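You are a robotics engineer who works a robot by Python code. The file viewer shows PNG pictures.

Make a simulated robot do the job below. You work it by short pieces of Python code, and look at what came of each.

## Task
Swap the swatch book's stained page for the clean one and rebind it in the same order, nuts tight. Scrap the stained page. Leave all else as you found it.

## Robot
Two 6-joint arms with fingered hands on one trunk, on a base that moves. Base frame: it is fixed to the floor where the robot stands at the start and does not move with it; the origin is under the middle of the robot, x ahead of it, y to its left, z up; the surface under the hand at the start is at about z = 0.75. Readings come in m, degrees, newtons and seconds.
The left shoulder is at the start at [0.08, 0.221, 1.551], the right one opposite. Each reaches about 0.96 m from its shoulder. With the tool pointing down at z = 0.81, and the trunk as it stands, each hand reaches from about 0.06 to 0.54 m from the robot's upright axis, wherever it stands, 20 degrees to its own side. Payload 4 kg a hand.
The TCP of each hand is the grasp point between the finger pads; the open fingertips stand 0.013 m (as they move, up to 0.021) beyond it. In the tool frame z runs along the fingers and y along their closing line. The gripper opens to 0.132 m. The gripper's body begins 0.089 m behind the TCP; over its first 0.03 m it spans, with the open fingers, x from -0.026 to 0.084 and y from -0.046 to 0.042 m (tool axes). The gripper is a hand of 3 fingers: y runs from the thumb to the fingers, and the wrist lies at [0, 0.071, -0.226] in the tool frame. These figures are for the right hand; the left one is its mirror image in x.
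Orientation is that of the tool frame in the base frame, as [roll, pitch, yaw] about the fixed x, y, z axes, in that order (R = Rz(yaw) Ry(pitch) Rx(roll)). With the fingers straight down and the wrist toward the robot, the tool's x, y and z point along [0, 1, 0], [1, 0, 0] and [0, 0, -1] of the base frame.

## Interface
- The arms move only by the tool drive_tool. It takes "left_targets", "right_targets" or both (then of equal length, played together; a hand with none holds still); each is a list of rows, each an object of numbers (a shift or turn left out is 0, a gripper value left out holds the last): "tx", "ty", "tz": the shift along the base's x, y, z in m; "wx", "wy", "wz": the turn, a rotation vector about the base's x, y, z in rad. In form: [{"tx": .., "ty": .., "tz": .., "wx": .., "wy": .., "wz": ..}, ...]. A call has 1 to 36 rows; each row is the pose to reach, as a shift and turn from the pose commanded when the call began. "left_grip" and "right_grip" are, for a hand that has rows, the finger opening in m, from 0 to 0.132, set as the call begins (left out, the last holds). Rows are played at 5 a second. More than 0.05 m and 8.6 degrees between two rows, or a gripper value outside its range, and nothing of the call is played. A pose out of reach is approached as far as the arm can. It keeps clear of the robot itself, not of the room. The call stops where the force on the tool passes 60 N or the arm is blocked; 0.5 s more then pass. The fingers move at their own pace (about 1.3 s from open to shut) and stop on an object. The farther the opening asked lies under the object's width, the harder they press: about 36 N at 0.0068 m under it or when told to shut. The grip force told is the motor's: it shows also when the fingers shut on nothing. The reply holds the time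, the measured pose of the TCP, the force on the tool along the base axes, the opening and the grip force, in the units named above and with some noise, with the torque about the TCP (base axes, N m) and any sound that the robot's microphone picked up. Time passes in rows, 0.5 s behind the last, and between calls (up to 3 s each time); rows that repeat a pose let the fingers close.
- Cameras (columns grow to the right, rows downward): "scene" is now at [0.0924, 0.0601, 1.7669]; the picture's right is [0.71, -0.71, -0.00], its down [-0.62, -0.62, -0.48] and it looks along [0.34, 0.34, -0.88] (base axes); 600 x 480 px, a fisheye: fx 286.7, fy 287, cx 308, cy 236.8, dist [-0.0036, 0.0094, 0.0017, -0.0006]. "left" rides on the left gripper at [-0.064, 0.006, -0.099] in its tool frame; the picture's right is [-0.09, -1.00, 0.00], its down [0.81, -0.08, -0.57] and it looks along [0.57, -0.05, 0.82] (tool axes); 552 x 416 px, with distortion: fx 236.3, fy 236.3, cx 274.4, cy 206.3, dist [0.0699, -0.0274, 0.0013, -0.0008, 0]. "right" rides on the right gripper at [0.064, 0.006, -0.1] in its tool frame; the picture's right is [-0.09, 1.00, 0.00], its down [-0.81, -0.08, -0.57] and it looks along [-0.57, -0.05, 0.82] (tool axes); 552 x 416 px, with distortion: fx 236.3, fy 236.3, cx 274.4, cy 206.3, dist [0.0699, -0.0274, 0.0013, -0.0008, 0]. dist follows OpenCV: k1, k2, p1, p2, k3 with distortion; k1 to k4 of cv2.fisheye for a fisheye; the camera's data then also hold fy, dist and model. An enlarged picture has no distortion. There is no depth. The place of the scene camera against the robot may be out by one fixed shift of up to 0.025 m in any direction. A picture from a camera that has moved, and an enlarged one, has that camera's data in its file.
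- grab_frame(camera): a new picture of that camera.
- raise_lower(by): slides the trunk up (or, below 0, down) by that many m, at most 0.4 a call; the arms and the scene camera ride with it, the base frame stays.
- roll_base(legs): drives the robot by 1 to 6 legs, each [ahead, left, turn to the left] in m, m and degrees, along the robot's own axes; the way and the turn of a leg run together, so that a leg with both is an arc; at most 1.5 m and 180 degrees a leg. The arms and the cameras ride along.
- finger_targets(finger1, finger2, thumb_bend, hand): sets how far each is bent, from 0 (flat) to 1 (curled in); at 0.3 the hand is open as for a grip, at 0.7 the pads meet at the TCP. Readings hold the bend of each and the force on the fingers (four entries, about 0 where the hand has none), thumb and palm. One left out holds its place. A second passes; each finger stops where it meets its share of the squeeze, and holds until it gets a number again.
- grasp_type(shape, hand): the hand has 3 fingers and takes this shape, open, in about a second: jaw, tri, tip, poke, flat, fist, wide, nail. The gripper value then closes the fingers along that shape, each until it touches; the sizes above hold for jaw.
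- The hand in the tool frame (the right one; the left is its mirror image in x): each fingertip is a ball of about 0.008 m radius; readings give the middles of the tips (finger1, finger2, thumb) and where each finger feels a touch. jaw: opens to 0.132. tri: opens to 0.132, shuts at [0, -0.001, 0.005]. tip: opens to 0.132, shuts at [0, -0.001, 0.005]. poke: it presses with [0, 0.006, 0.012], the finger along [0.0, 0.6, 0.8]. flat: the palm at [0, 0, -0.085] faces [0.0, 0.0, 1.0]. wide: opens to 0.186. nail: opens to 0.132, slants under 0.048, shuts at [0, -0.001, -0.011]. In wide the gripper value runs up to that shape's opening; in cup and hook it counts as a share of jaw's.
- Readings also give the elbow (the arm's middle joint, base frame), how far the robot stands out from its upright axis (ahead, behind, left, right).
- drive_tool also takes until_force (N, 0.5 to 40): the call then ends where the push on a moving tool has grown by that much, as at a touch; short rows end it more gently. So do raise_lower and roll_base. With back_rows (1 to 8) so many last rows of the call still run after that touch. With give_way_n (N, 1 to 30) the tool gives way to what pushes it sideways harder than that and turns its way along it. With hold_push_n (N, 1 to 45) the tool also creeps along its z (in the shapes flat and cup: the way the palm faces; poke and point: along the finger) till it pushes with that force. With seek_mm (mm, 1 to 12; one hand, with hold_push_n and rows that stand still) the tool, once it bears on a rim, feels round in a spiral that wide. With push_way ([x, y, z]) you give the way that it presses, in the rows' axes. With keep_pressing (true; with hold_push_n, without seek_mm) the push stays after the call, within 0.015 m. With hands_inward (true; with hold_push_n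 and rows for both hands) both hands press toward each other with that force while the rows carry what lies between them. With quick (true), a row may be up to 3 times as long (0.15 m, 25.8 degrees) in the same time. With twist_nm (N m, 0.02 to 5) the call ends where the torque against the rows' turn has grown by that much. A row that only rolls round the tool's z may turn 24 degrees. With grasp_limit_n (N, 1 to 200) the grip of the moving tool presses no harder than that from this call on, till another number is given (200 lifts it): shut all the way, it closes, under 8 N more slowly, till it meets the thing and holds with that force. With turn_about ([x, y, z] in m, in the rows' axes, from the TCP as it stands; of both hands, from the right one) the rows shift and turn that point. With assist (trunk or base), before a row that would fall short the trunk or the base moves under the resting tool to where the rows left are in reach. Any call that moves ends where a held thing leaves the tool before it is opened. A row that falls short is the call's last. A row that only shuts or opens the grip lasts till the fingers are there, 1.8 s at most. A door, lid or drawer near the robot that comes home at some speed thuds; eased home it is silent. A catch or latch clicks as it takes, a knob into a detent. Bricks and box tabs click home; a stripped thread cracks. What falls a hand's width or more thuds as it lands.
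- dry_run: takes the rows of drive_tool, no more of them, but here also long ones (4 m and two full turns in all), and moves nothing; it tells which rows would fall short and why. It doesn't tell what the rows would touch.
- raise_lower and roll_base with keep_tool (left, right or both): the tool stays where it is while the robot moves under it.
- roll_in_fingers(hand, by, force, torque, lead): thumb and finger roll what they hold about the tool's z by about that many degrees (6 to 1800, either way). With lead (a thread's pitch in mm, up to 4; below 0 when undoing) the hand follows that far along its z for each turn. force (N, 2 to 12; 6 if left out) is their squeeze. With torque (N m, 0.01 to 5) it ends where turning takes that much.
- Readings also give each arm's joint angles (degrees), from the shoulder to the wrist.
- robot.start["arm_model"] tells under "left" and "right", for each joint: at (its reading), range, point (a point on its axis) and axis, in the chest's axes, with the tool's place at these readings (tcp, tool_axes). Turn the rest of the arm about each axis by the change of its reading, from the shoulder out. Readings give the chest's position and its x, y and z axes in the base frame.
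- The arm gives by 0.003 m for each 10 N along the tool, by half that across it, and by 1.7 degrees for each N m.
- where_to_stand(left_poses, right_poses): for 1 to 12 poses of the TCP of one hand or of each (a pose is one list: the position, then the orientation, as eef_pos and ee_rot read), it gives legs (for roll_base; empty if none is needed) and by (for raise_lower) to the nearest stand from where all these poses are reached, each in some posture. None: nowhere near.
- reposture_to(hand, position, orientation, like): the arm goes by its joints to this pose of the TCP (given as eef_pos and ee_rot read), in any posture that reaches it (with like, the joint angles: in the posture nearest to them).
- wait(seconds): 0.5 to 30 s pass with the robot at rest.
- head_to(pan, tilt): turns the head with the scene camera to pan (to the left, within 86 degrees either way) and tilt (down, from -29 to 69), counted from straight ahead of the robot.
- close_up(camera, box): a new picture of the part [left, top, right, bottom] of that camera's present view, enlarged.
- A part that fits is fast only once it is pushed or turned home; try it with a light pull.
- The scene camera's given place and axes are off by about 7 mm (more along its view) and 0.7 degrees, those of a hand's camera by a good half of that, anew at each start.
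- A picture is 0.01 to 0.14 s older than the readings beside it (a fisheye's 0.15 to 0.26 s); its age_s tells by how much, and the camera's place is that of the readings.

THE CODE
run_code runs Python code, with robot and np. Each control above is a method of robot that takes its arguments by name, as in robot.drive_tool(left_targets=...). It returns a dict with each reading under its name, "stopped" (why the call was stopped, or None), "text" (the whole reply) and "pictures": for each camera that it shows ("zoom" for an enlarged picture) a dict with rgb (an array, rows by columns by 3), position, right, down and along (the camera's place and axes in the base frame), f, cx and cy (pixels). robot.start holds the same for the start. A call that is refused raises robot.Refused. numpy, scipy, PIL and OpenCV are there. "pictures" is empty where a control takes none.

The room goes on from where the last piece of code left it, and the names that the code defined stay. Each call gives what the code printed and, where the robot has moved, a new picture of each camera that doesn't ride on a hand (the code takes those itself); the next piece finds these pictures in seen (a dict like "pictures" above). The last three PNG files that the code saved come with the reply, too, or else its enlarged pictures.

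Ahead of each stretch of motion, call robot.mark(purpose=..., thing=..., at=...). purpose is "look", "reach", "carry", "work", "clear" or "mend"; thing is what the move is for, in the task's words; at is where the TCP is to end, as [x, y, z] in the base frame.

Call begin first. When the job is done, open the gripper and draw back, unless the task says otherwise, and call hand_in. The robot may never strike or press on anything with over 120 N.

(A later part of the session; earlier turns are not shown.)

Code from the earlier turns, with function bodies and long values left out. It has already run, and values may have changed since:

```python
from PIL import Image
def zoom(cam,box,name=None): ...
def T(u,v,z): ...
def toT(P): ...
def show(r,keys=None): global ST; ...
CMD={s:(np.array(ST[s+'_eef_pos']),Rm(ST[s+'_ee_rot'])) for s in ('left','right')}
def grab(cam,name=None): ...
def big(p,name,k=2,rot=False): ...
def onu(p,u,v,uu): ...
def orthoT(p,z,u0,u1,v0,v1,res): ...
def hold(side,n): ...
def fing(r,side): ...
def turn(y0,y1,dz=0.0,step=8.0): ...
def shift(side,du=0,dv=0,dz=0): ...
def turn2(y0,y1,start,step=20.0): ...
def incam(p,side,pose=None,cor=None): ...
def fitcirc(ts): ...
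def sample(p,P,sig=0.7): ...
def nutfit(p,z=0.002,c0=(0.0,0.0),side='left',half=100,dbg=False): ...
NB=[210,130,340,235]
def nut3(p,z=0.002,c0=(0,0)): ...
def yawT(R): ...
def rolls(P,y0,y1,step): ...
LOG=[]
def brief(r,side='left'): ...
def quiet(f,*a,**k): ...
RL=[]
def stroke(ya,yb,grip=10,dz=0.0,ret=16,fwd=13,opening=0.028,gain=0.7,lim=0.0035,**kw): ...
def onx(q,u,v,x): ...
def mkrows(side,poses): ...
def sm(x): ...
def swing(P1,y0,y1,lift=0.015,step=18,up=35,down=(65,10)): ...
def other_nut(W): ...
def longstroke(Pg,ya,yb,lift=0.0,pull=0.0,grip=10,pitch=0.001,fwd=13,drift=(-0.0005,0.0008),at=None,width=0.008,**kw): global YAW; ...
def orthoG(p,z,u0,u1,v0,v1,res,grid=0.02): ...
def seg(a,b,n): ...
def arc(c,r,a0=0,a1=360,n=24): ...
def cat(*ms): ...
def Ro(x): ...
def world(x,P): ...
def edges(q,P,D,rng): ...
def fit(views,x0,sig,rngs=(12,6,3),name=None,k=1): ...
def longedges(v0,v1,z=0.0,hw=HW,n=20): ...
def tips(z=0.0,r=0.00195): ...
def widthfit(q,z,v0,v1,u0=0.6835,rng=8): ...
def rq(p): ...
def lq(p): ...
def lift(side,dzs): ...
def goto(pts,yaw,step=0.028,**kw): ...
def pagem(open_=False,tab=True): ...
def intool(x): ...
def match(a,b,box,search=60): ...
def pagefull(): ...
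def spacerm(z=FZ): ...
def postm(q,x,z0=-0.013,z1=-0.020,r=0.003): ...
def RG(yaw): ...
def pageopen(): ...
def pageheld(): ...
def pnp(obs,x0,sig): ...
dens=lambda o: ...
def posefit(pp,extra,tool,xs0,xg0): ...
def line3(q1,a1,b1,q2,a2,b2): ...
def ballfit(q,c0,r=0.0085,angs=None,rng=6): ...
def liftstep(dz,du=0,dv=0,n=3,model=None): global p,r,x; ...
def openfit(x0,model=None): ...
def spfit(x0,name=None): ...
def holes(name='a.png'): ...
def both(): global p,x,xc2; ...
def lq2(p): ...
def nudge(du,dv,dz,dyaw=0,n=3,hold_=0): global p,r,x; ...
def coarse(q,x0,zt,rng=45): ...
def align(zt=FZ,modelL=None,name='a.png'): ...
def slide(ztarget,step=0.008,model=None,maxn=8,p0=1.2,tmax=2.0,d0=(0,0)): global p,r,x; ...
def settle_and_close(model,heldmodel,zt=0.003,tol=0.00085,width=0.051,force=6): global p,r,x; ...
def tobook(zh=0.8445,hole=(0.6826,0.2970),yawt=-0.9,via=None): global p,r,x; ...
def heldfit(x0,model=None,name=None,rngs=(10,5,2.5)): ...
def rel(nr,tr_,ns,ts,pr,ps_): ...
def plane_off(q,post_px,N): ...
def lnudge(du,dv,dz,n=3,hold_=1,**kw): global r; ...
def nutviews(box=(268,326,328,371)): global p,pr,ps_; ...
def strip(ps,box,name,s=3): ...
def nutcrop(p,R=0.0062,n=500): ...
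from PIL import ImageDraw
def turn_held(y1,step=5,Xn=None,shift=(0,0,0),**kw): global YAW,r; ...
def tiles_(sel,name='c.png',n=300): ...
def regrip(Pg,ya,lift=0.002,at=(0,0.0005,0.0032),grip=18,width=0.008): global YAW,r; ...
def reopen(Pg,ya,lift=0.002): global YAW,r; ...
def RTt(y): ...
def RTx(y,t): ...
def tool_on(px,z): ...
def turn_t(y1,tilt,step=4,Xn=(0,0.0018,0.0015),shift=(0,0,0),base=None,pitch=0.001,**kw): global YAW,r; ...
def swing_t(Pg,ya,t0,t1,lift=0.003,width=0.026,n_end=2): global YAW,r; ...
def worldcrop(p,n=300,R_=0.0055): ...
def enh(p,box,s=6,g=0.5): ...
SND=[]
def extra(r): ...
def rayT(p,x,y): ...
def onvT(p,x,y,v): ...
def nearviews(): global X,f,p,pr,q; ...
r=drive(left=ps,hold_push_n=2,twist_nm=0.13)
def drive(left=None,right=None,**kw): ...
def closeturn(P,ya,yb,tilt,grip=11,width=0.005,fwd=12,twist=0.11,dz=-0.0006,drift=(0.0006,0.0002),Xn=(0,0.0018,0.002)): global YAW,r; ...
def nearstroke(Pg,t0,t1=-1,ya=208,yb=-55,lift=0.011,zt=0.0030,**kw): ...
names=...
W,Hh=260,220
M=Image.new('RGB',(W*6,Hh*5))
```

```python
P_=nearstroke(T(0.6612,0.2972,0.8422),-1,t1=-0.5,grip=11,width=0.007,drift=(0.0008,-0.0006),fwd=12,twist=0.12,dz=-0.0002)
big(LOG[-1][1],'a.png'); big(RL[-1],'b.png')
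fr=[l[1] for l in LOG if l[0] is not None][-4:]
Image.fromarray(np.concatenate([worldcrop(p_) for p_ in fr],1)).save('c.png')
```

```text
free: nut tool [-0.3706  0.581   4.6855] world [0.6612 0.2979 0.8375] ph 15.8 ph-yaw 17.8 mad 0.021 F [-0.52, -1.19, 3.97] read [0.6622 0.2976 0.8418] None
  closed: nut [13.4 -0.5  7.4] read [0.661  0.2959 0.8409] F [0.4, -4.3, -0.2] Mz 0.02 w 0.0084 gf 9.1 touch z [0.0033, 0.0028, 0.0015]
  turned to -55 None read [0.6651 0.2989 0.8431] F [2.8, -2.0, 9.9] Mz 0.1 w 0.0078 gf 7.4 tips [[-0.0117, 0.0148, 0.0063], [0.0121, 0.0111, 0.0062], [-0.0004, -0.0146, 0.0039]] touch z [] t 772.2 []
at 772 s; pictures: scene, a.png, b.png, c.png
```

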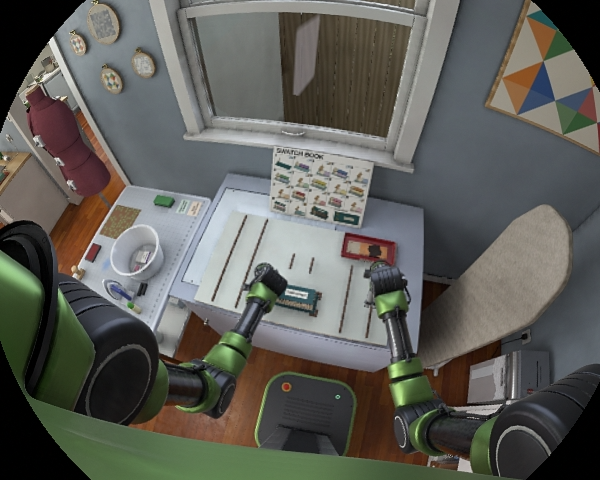

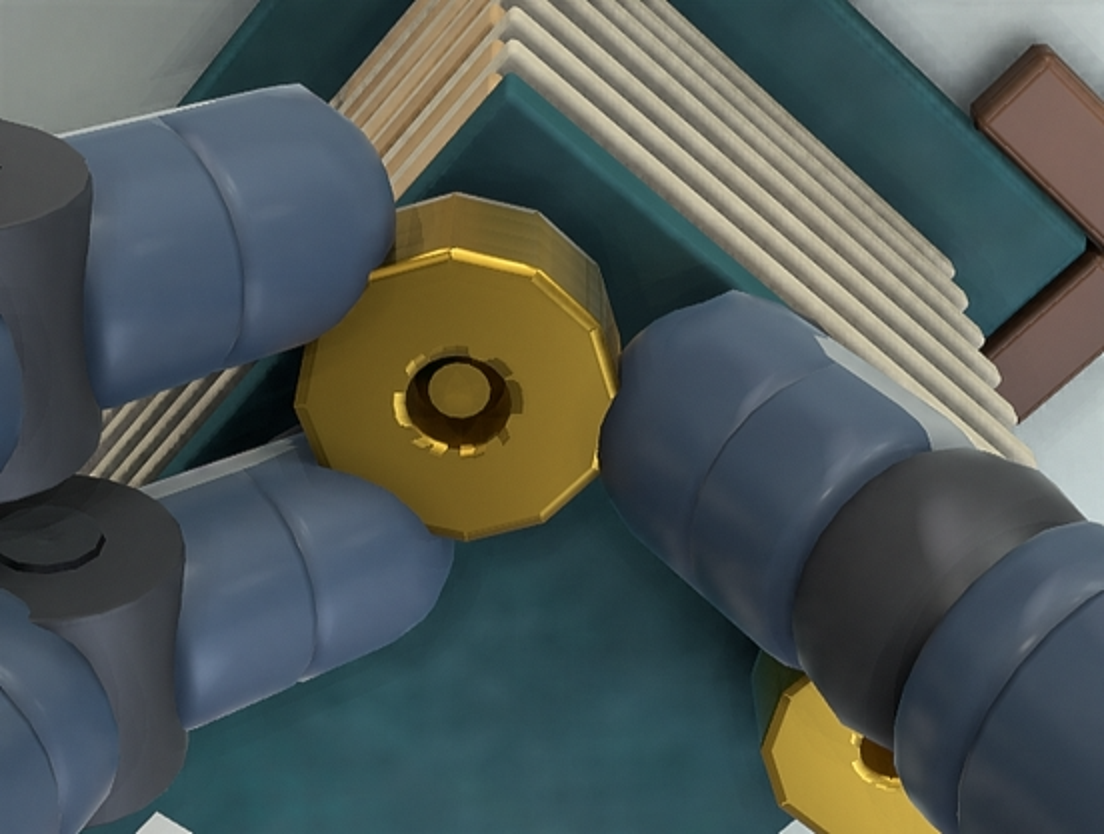

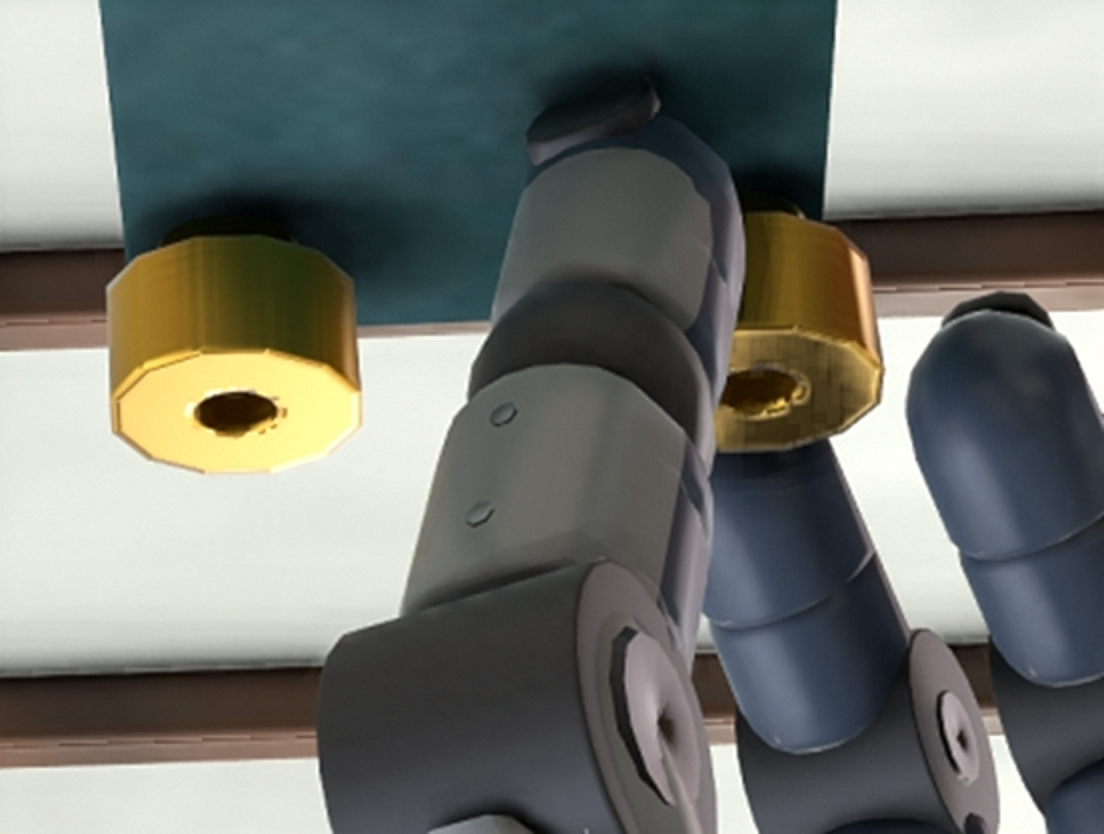

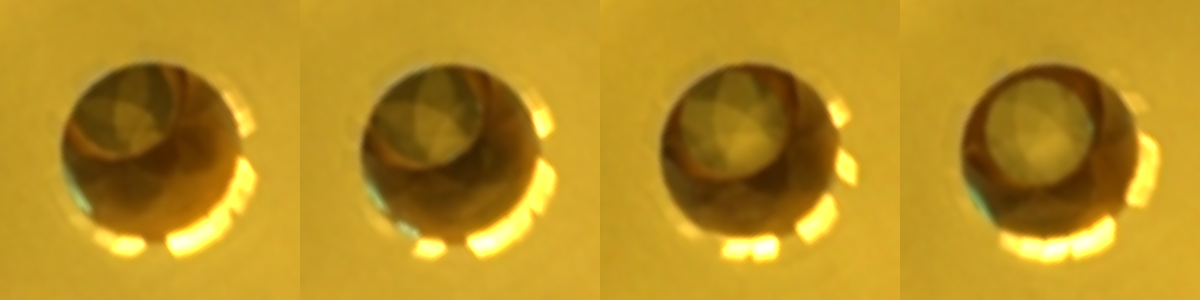

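```python
P0,R=CMD['left']; P0=P0.copy(); P0[2]=0.843; G=T(0.6612,0.2976,0.8425)
robot.mark(purpose="work",thing="tighten near nut",at=[float(x) for x in G])
ps=[(P0+[0,0,0.002],R)]; n=11
for t in np.arange(1,n+1)/n:
    a=0.55*t+0.45*sm(t); Pp=P0+(G-P0)*sm(t*1.3); Pp[2]=0.845+0.008*sm(t/0.35)-0.003*sm((t-0.8)/0.2); ps.append((Pp,RTx(-55+152*a,-0.5-3.5*a)))
r=quiet(drive,left=ps,left_grip=0.024,quick=True); YAW=97
r=quiet(drive,left=[(G+[0,0,d],RTx(97,-4)) for d in (0.004,0.0015,0,0)],until_force=3); show(r,['left'])
p=zoom('left',NB); X,f=nut3(p); P,R=CMD['left']; LOG.append((toT(P+R@X),p)); print('free',X*1e3,f['ph'],(f['ph']-YAW)%30,f['mad'],r.get('left_mean force'),toT(P+R@X),SND); big(p,'a.png'); big(zoom('right',[278,322,334,362]),'b.png')
fr=[l[1] for l in LOG if l[0] is not None][-4:]
Image.fromarray(np.concatenate([worldcrop(p_) for p_ in fr],1)).save('c.png')
```

```text
t 776.1 stopped: None
L T [0.6612 0.2973 0.8415] rot [176.3, 0.5, 106.8] F [-0.6, -1.8, 1.7] M [0.01, -0.07, -0.05] w 0.0239 gf 0.0 q [1.1, 11.0, 0.0, 59.7, 3.7, -106.7, 5.0]
free [ 1.9111 -0.0851  4.7011] 26.844047450405665 19.844047450405668 0.07423268354759138 None [0.6612 0.2995 0.8378] []
at 776 s; pictures: scene, a.png, b.png, c.png
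```

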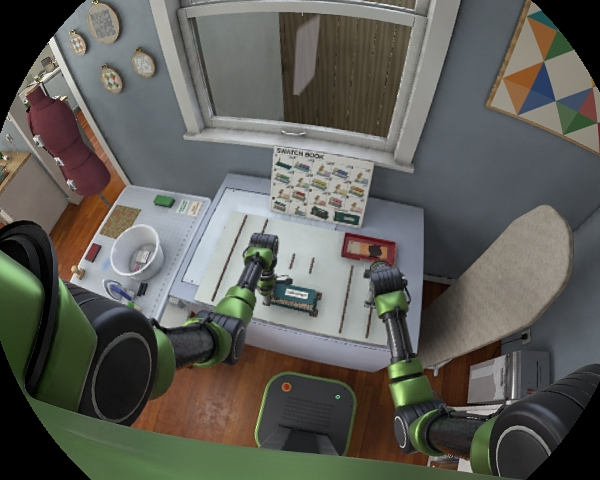

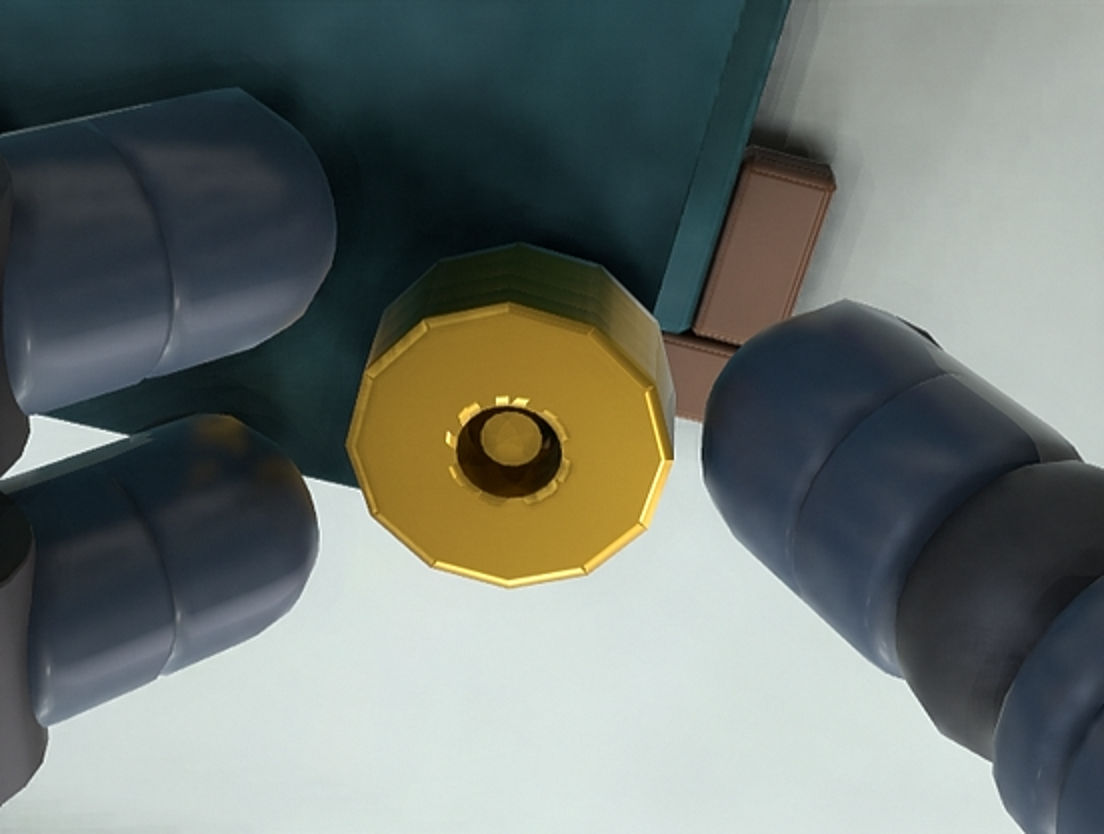

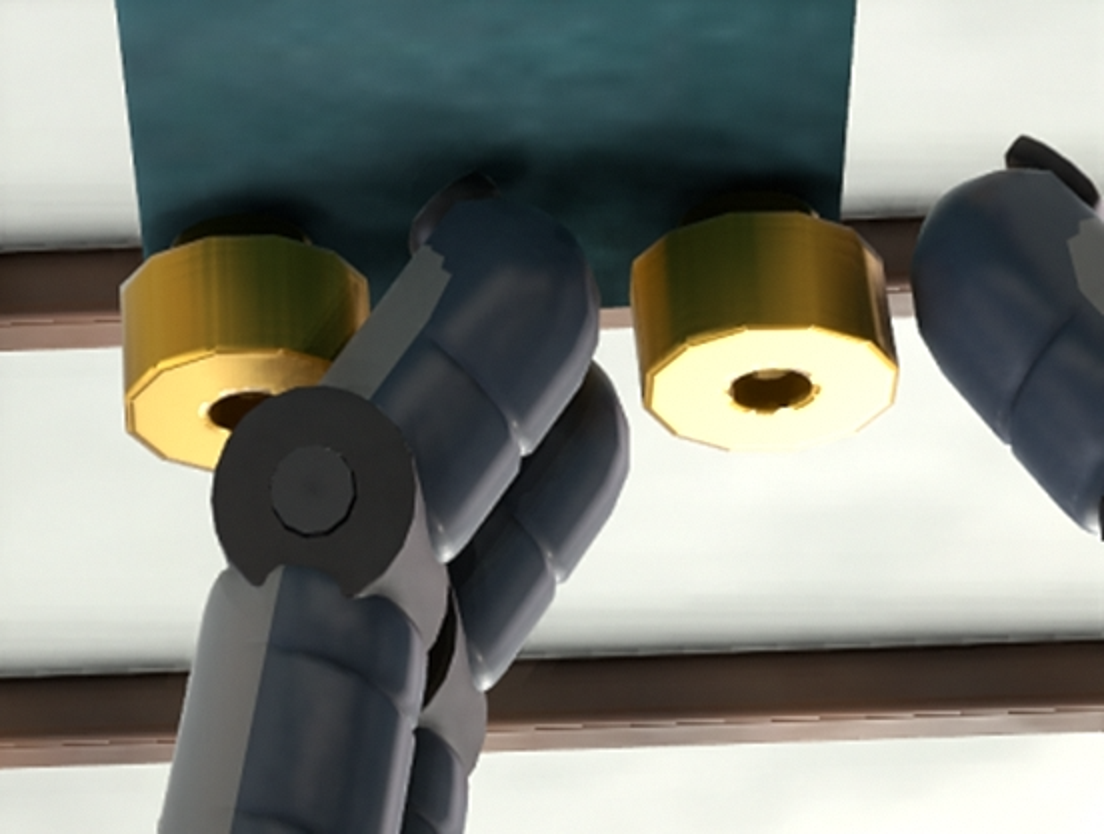

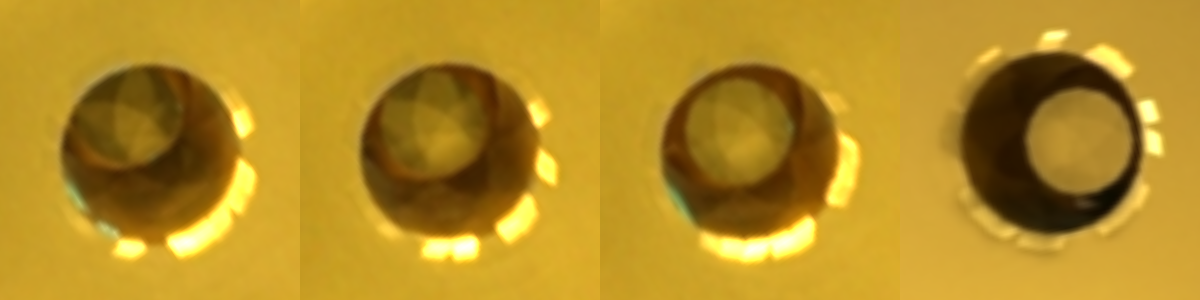

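```python
P,R=CMD['left']; P=np.array(r['left_eef_pos']); R=RTx(97,-4); G=P+T(-0.0010,0.0020,0)
CMDs=CMD['left']
r=quiet(drive,left=[(G+[0,0,0.001],R),(G+[0,0,0.0005],R)]); 
r=quiet(drive,left=hold('left',5),hold_push_n=5); show(r,['left']); fing(r,'left')
p=zoom('left',NB); X,f=nut3(p); print('free',X*1e3,f['ph'],(f['ph']-YAW)%30,f['mad']); big(p,'a.png'); big(zoom('right',[278,322,334,362]),'b.png')
```

```text
t 777.8 stopped: None
L T [0.661  0.2998 0.8405] rot [176.2, 0.5, 106.8] F [1.1, -1.2, 3.9] M [0.0, -0.08, -0.01] w 0.0235 gf 0.0 q [1.3, 10.8, 0.0, 59.8, 3.5, -106.4, 4.8]
  tips [[-0.0113, 0.0196, 0.0048], [0.0121, 0.0206, 0.0047], [0.0, -0.0222, 0.0045]] ff [0.1, 0.0, 0.1, 0.0, 0.0, 0.1] touch None meanF [0.57, -1.33, 3.8] {}
free [0.1544 0.4696 4.1872] 27.001391450364817 20.00139145036482 0.07346476705465729
at 778 s; pictures: scene, a.png, b.png
```

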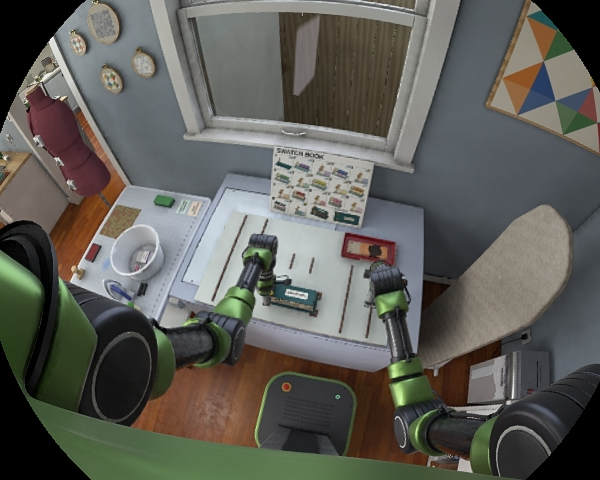

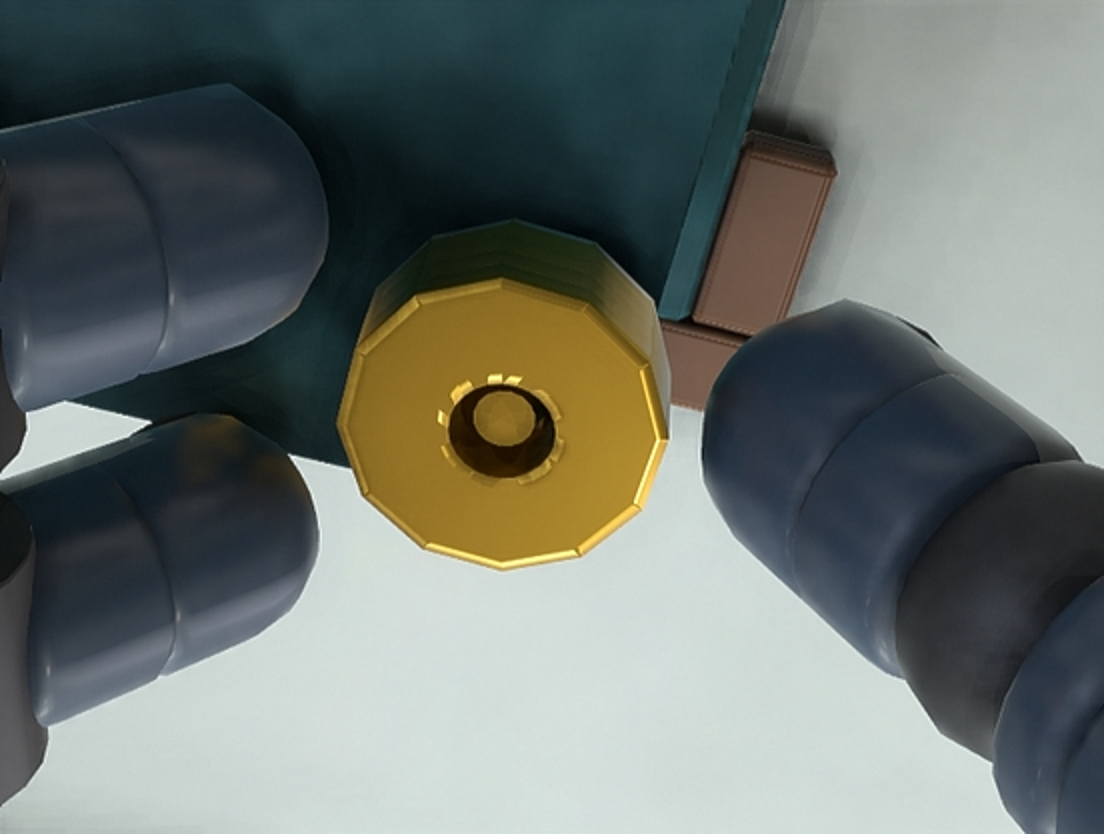

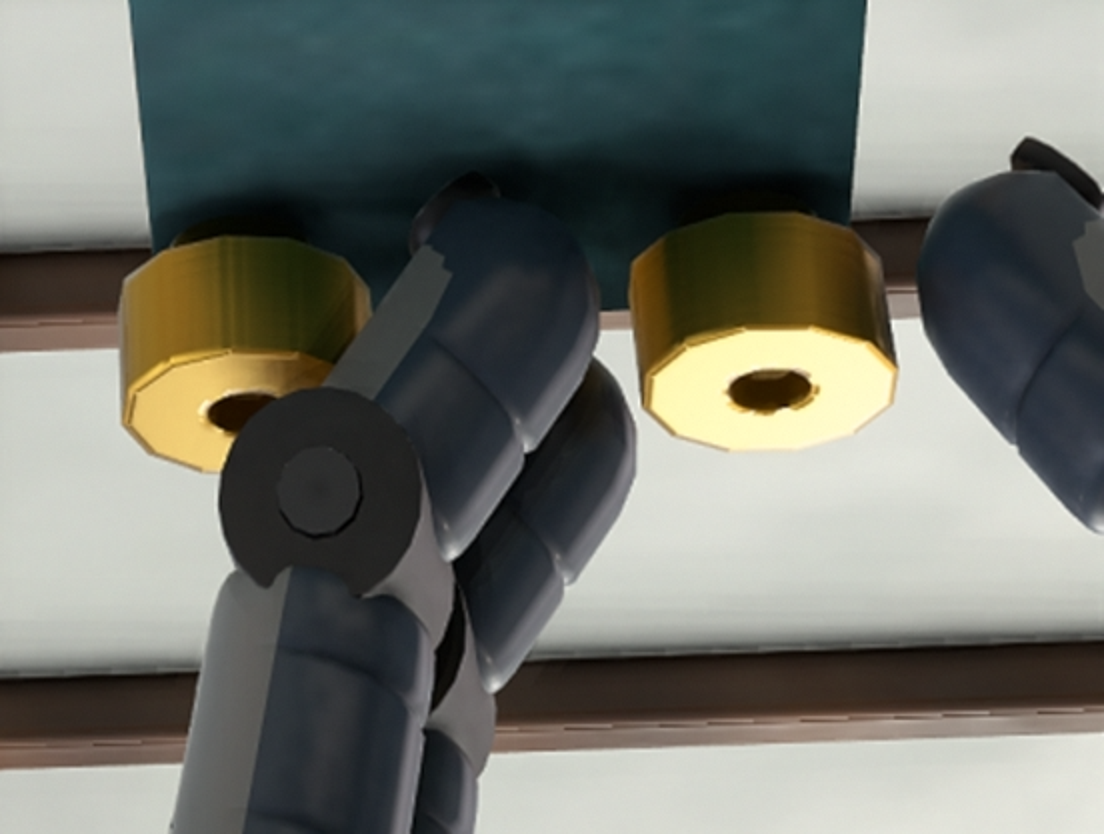

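```python
P,R=CMD['left']; R=RTx(97,-3.5); P=P+T(-0.0004,0,0)
r=quiet(drive,left=[(P,R)]*4,left_grip=0.004,grasp_limit_n=14); show(r,['left']); fing(r,'left')
tz=[t[2] if t else 9 for t in r.get('left_touch') or [None]]
if max(tz)<0.0095:
    p=turn_t(-28,-3.5,step=7,Xn=(0,0.0022,0.002),shift=(0.0002,-0.0004,-0.0002),twist_nm=0.10); big(p,'a.png'); big(zoom('right',[278,322,334,362]),'b.png'); print(SND)
```

```text
t 779.2 stopped: None
L T [0.6551 0.299  0.842 ] rot [176.5, -0.1, 107.4] F [-1.5, -0.4, -0.5] M [0.08, -0.02, -0.02] w 0.0076 gf 13.7 q [1.0, 10.7, 0.0, 60.0, 3.4, -107.0, 5.8]
  tips [[-0.0116, 0.012, 0.0049], [0.0121, 0.0055, 0.0032], [0.0001, -0.006, 0.0011]] ff [11.7, 2.9, 0.0, 0.0, 0.1, 0.0] touch [[-0.0101, 0.0122, 0.0049], [0.0074, 0.0049, 0.0093], None] meanF [-2.02, -1.11, 7.84] {}
at 779 s; pictures: scene
```

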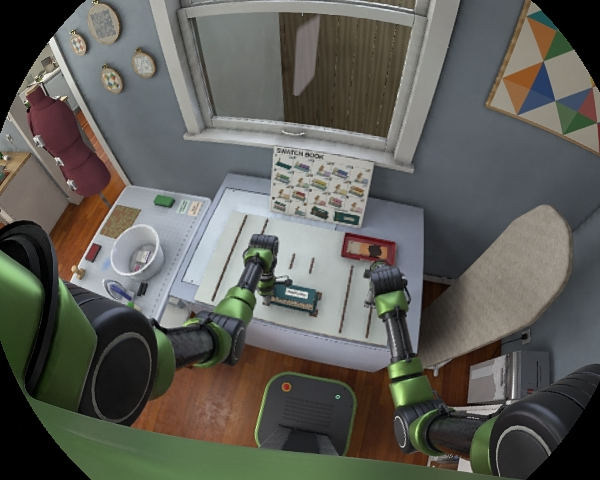

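```python
big(zoom('left',NB),'a.png'); big(zoom('right',[278,322,334,362]),'b.png'); big(zoom('right',[262,225,362,365]),'c.png'); print(toT(CMD['left'][0]),SND)
```

```text
[0.6606 0.2998 0.8405] []
at 781 s; pictures: a.png, b.png, c.png
```

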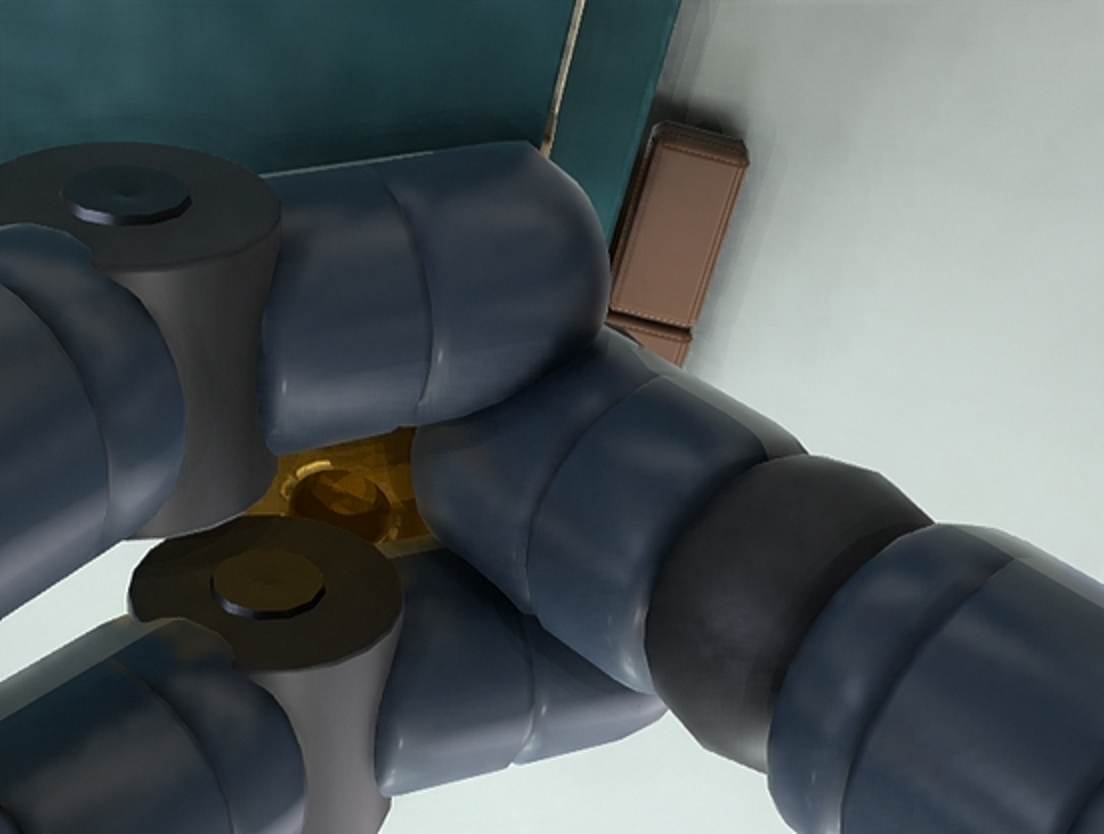

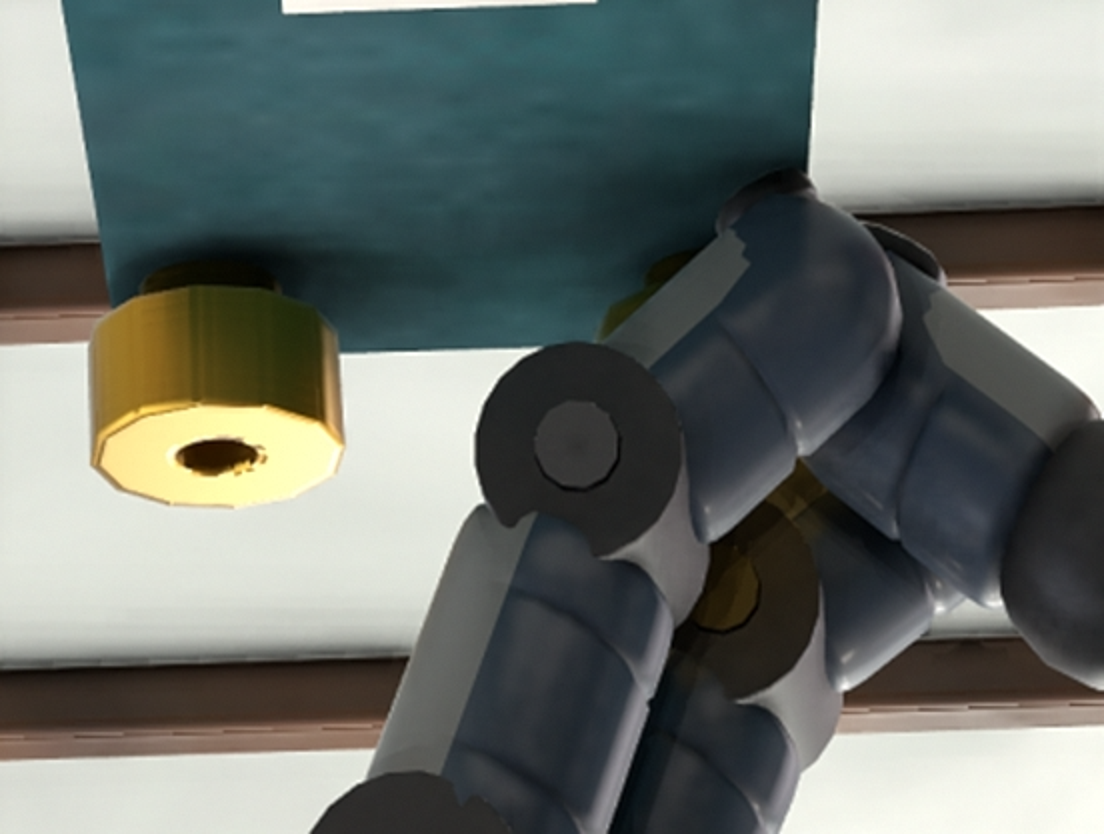

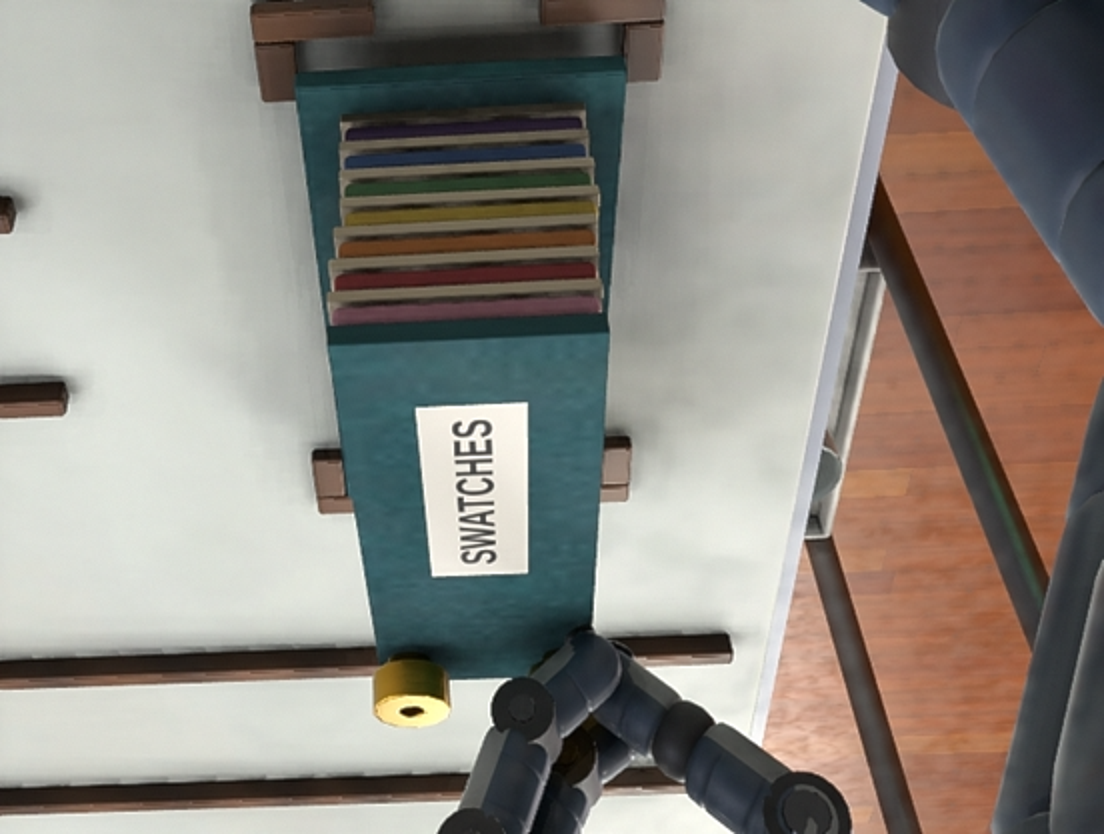

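```python
r=robot.wait(seconds=0.5); show(r,['left']); fing(r,'left'); print(r['left_bend']); extra(r)
big(zoom('scene',[255,270,335,325]),'a.png')
g=grab('left') ; big(g,'b.png') if isinstance(g,dict) and 'rgb' in g else None
pr=zoom('right',[262,225,362,365]); 
for nm,px in (('board fore L',(297,73)),('board fore R',(623,57)),('cover fore L',(331,344)),('cover fore R',(607,333))): print(nm,onvT(pr,*px,0.135))
```

```text
t 781.4 stopped: None
L T [0.6545 0.2969 0.8409] rot [176.7, -0.2, 107.2] F [-7.7, -8.5, 8.8] M [0.04, -0.01, -0.03] w 0.0005 gf 2.1 q [0.8, 10.6, 0.0, 59.9, 3.5, -107.1, 6.1]
  tips [[-0.0117, 0.0017, 0.001], [0.0123, -0.0069, -0.0021], [-0.0002, -0.005, 0.0024]] ff [6.0, 9.4, 0.1, 0.0, 3.5, 0.0] touch [[-0.0074, 0.0092, 0.0004], [0.0103, -0.001, -0.0014], [0.0043, -0.0031, 0.0005]] meanF [-8.23, -8.55, 8.96] {}
[0.73, 0.77, 0.74]
board fore L [0.7229 0.135  0.7682]
board fore R [0.6441 0.135  0.7703]
cover fore L [0.7147 0.135  0.8483]
cover fore R [0.6603 0.135  0.8494]
at 781 s; pictures: scene, a.png, b.png
```

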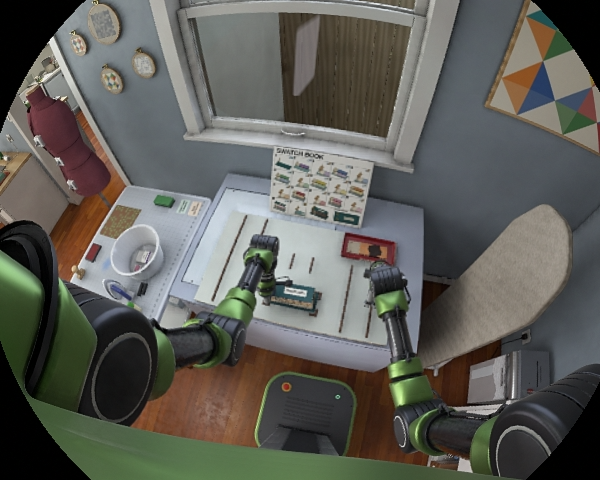

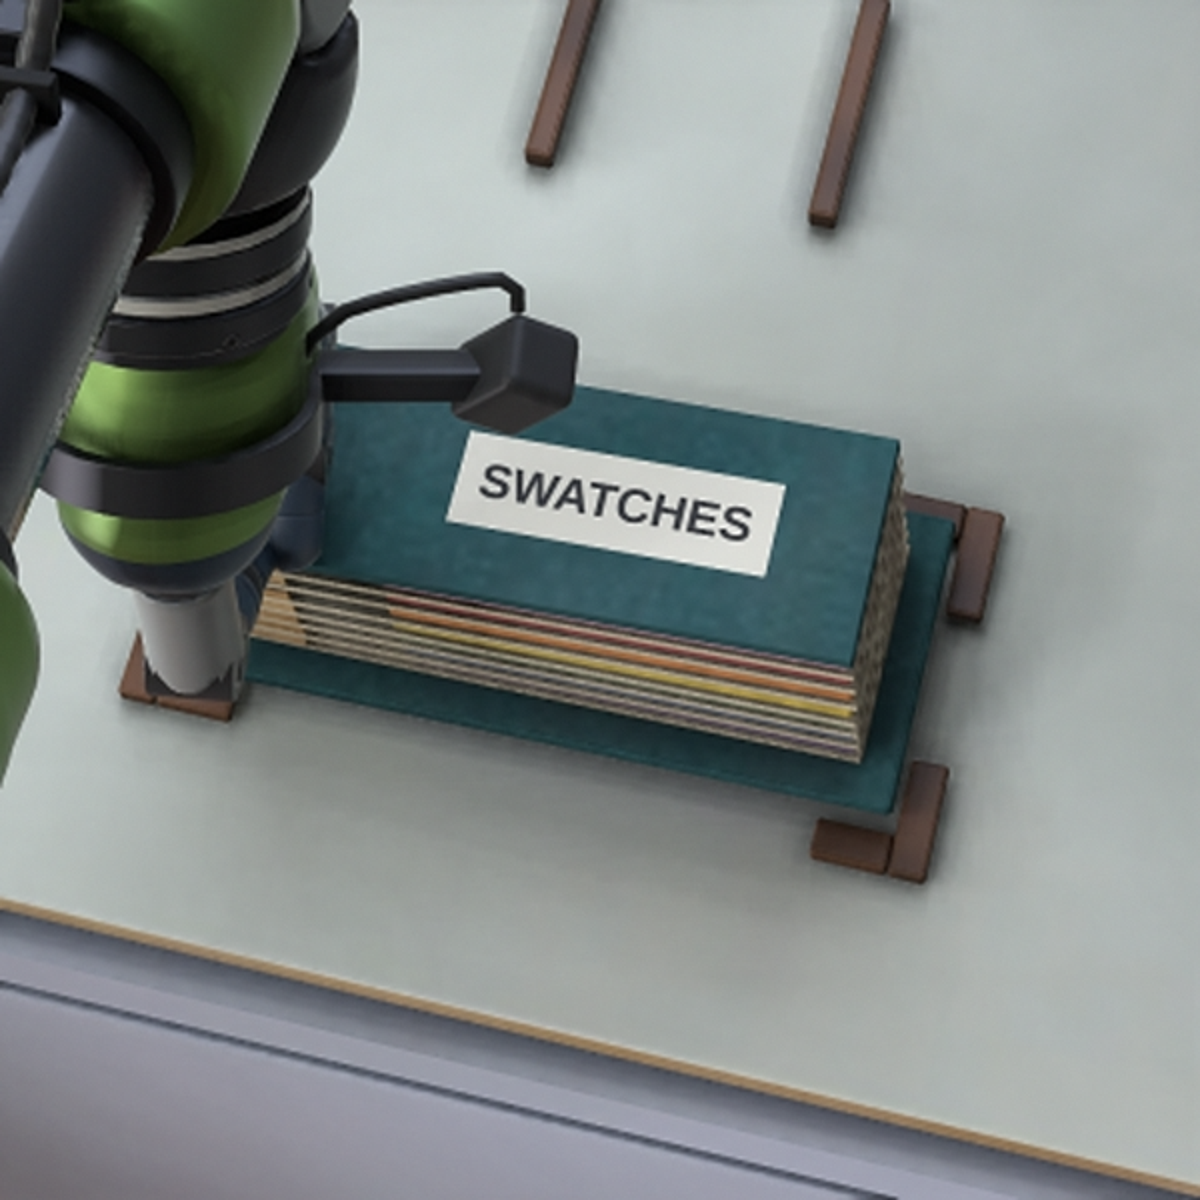

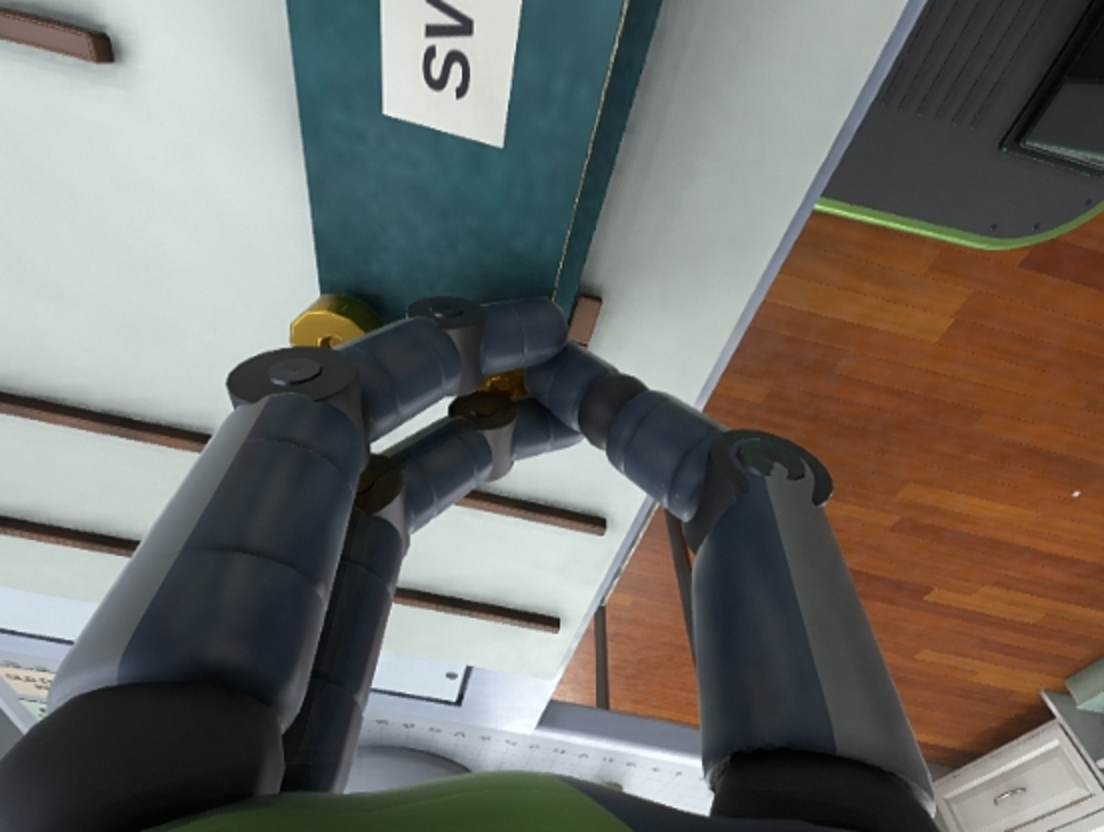

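```python
P0,R=CMD['left']
pts=[(0.6578,0.2984,0.8412),(0.6552,0.2970,0.8420),(0.6532,0.2958,0.8430),(0.6516,0.2950,0.8445),(0.6502,0.2945,0.8470),(0.6492,0.2942,0.8505),(0.6488,0.2942,0.8555),(0.6488,0.2942,0.860),(0.6488,0.2942,0.860)]
robot.mark(purpose="mend",thing="free the fingers from the near nut",at=[float(x) for x in T(*pts[-1])])
r=drive(left=[(T(*p_),R) for p_ in pts[:5]]); fing(r,'left'); print(SND)
big(zoom('right',[278,322,334,362]),'b.png'); big(zoom('right',[262,225,362,365]),'c.png'); big(zoom('left',NB),'a.png')
```

```text
t 782.8 stopped: stopped in row 5 (left hand): the held thing left the tool; the commanded pose is now the measured one
L T [0.6457 0.2924 0.8421] rot [176.7, -0.3, 107.1] F [-7.0, -7.0, 7.9] M [0.07, 0.02, -0.04] w 0.0032 gf 0.0 q [0.1, 8.7, 0.0, 62.9, 3.9, -108.1, 6.7]
  tips [[-0.0118, 0.0095, 0.0056], [0.0124, 0.0024, 0.002], [0.0001, -0.011, 0.0039]] ff [3.5, 10.6, 0.0, 0.0, 0.0, 0.0] touch [[-0.0066, 0.0192, 0.0043], [0.0091, 0.0093, 0.0047], None] meanF None {}
[]
at 783 s; pictures: scene, b.png, c.png, a.png
```

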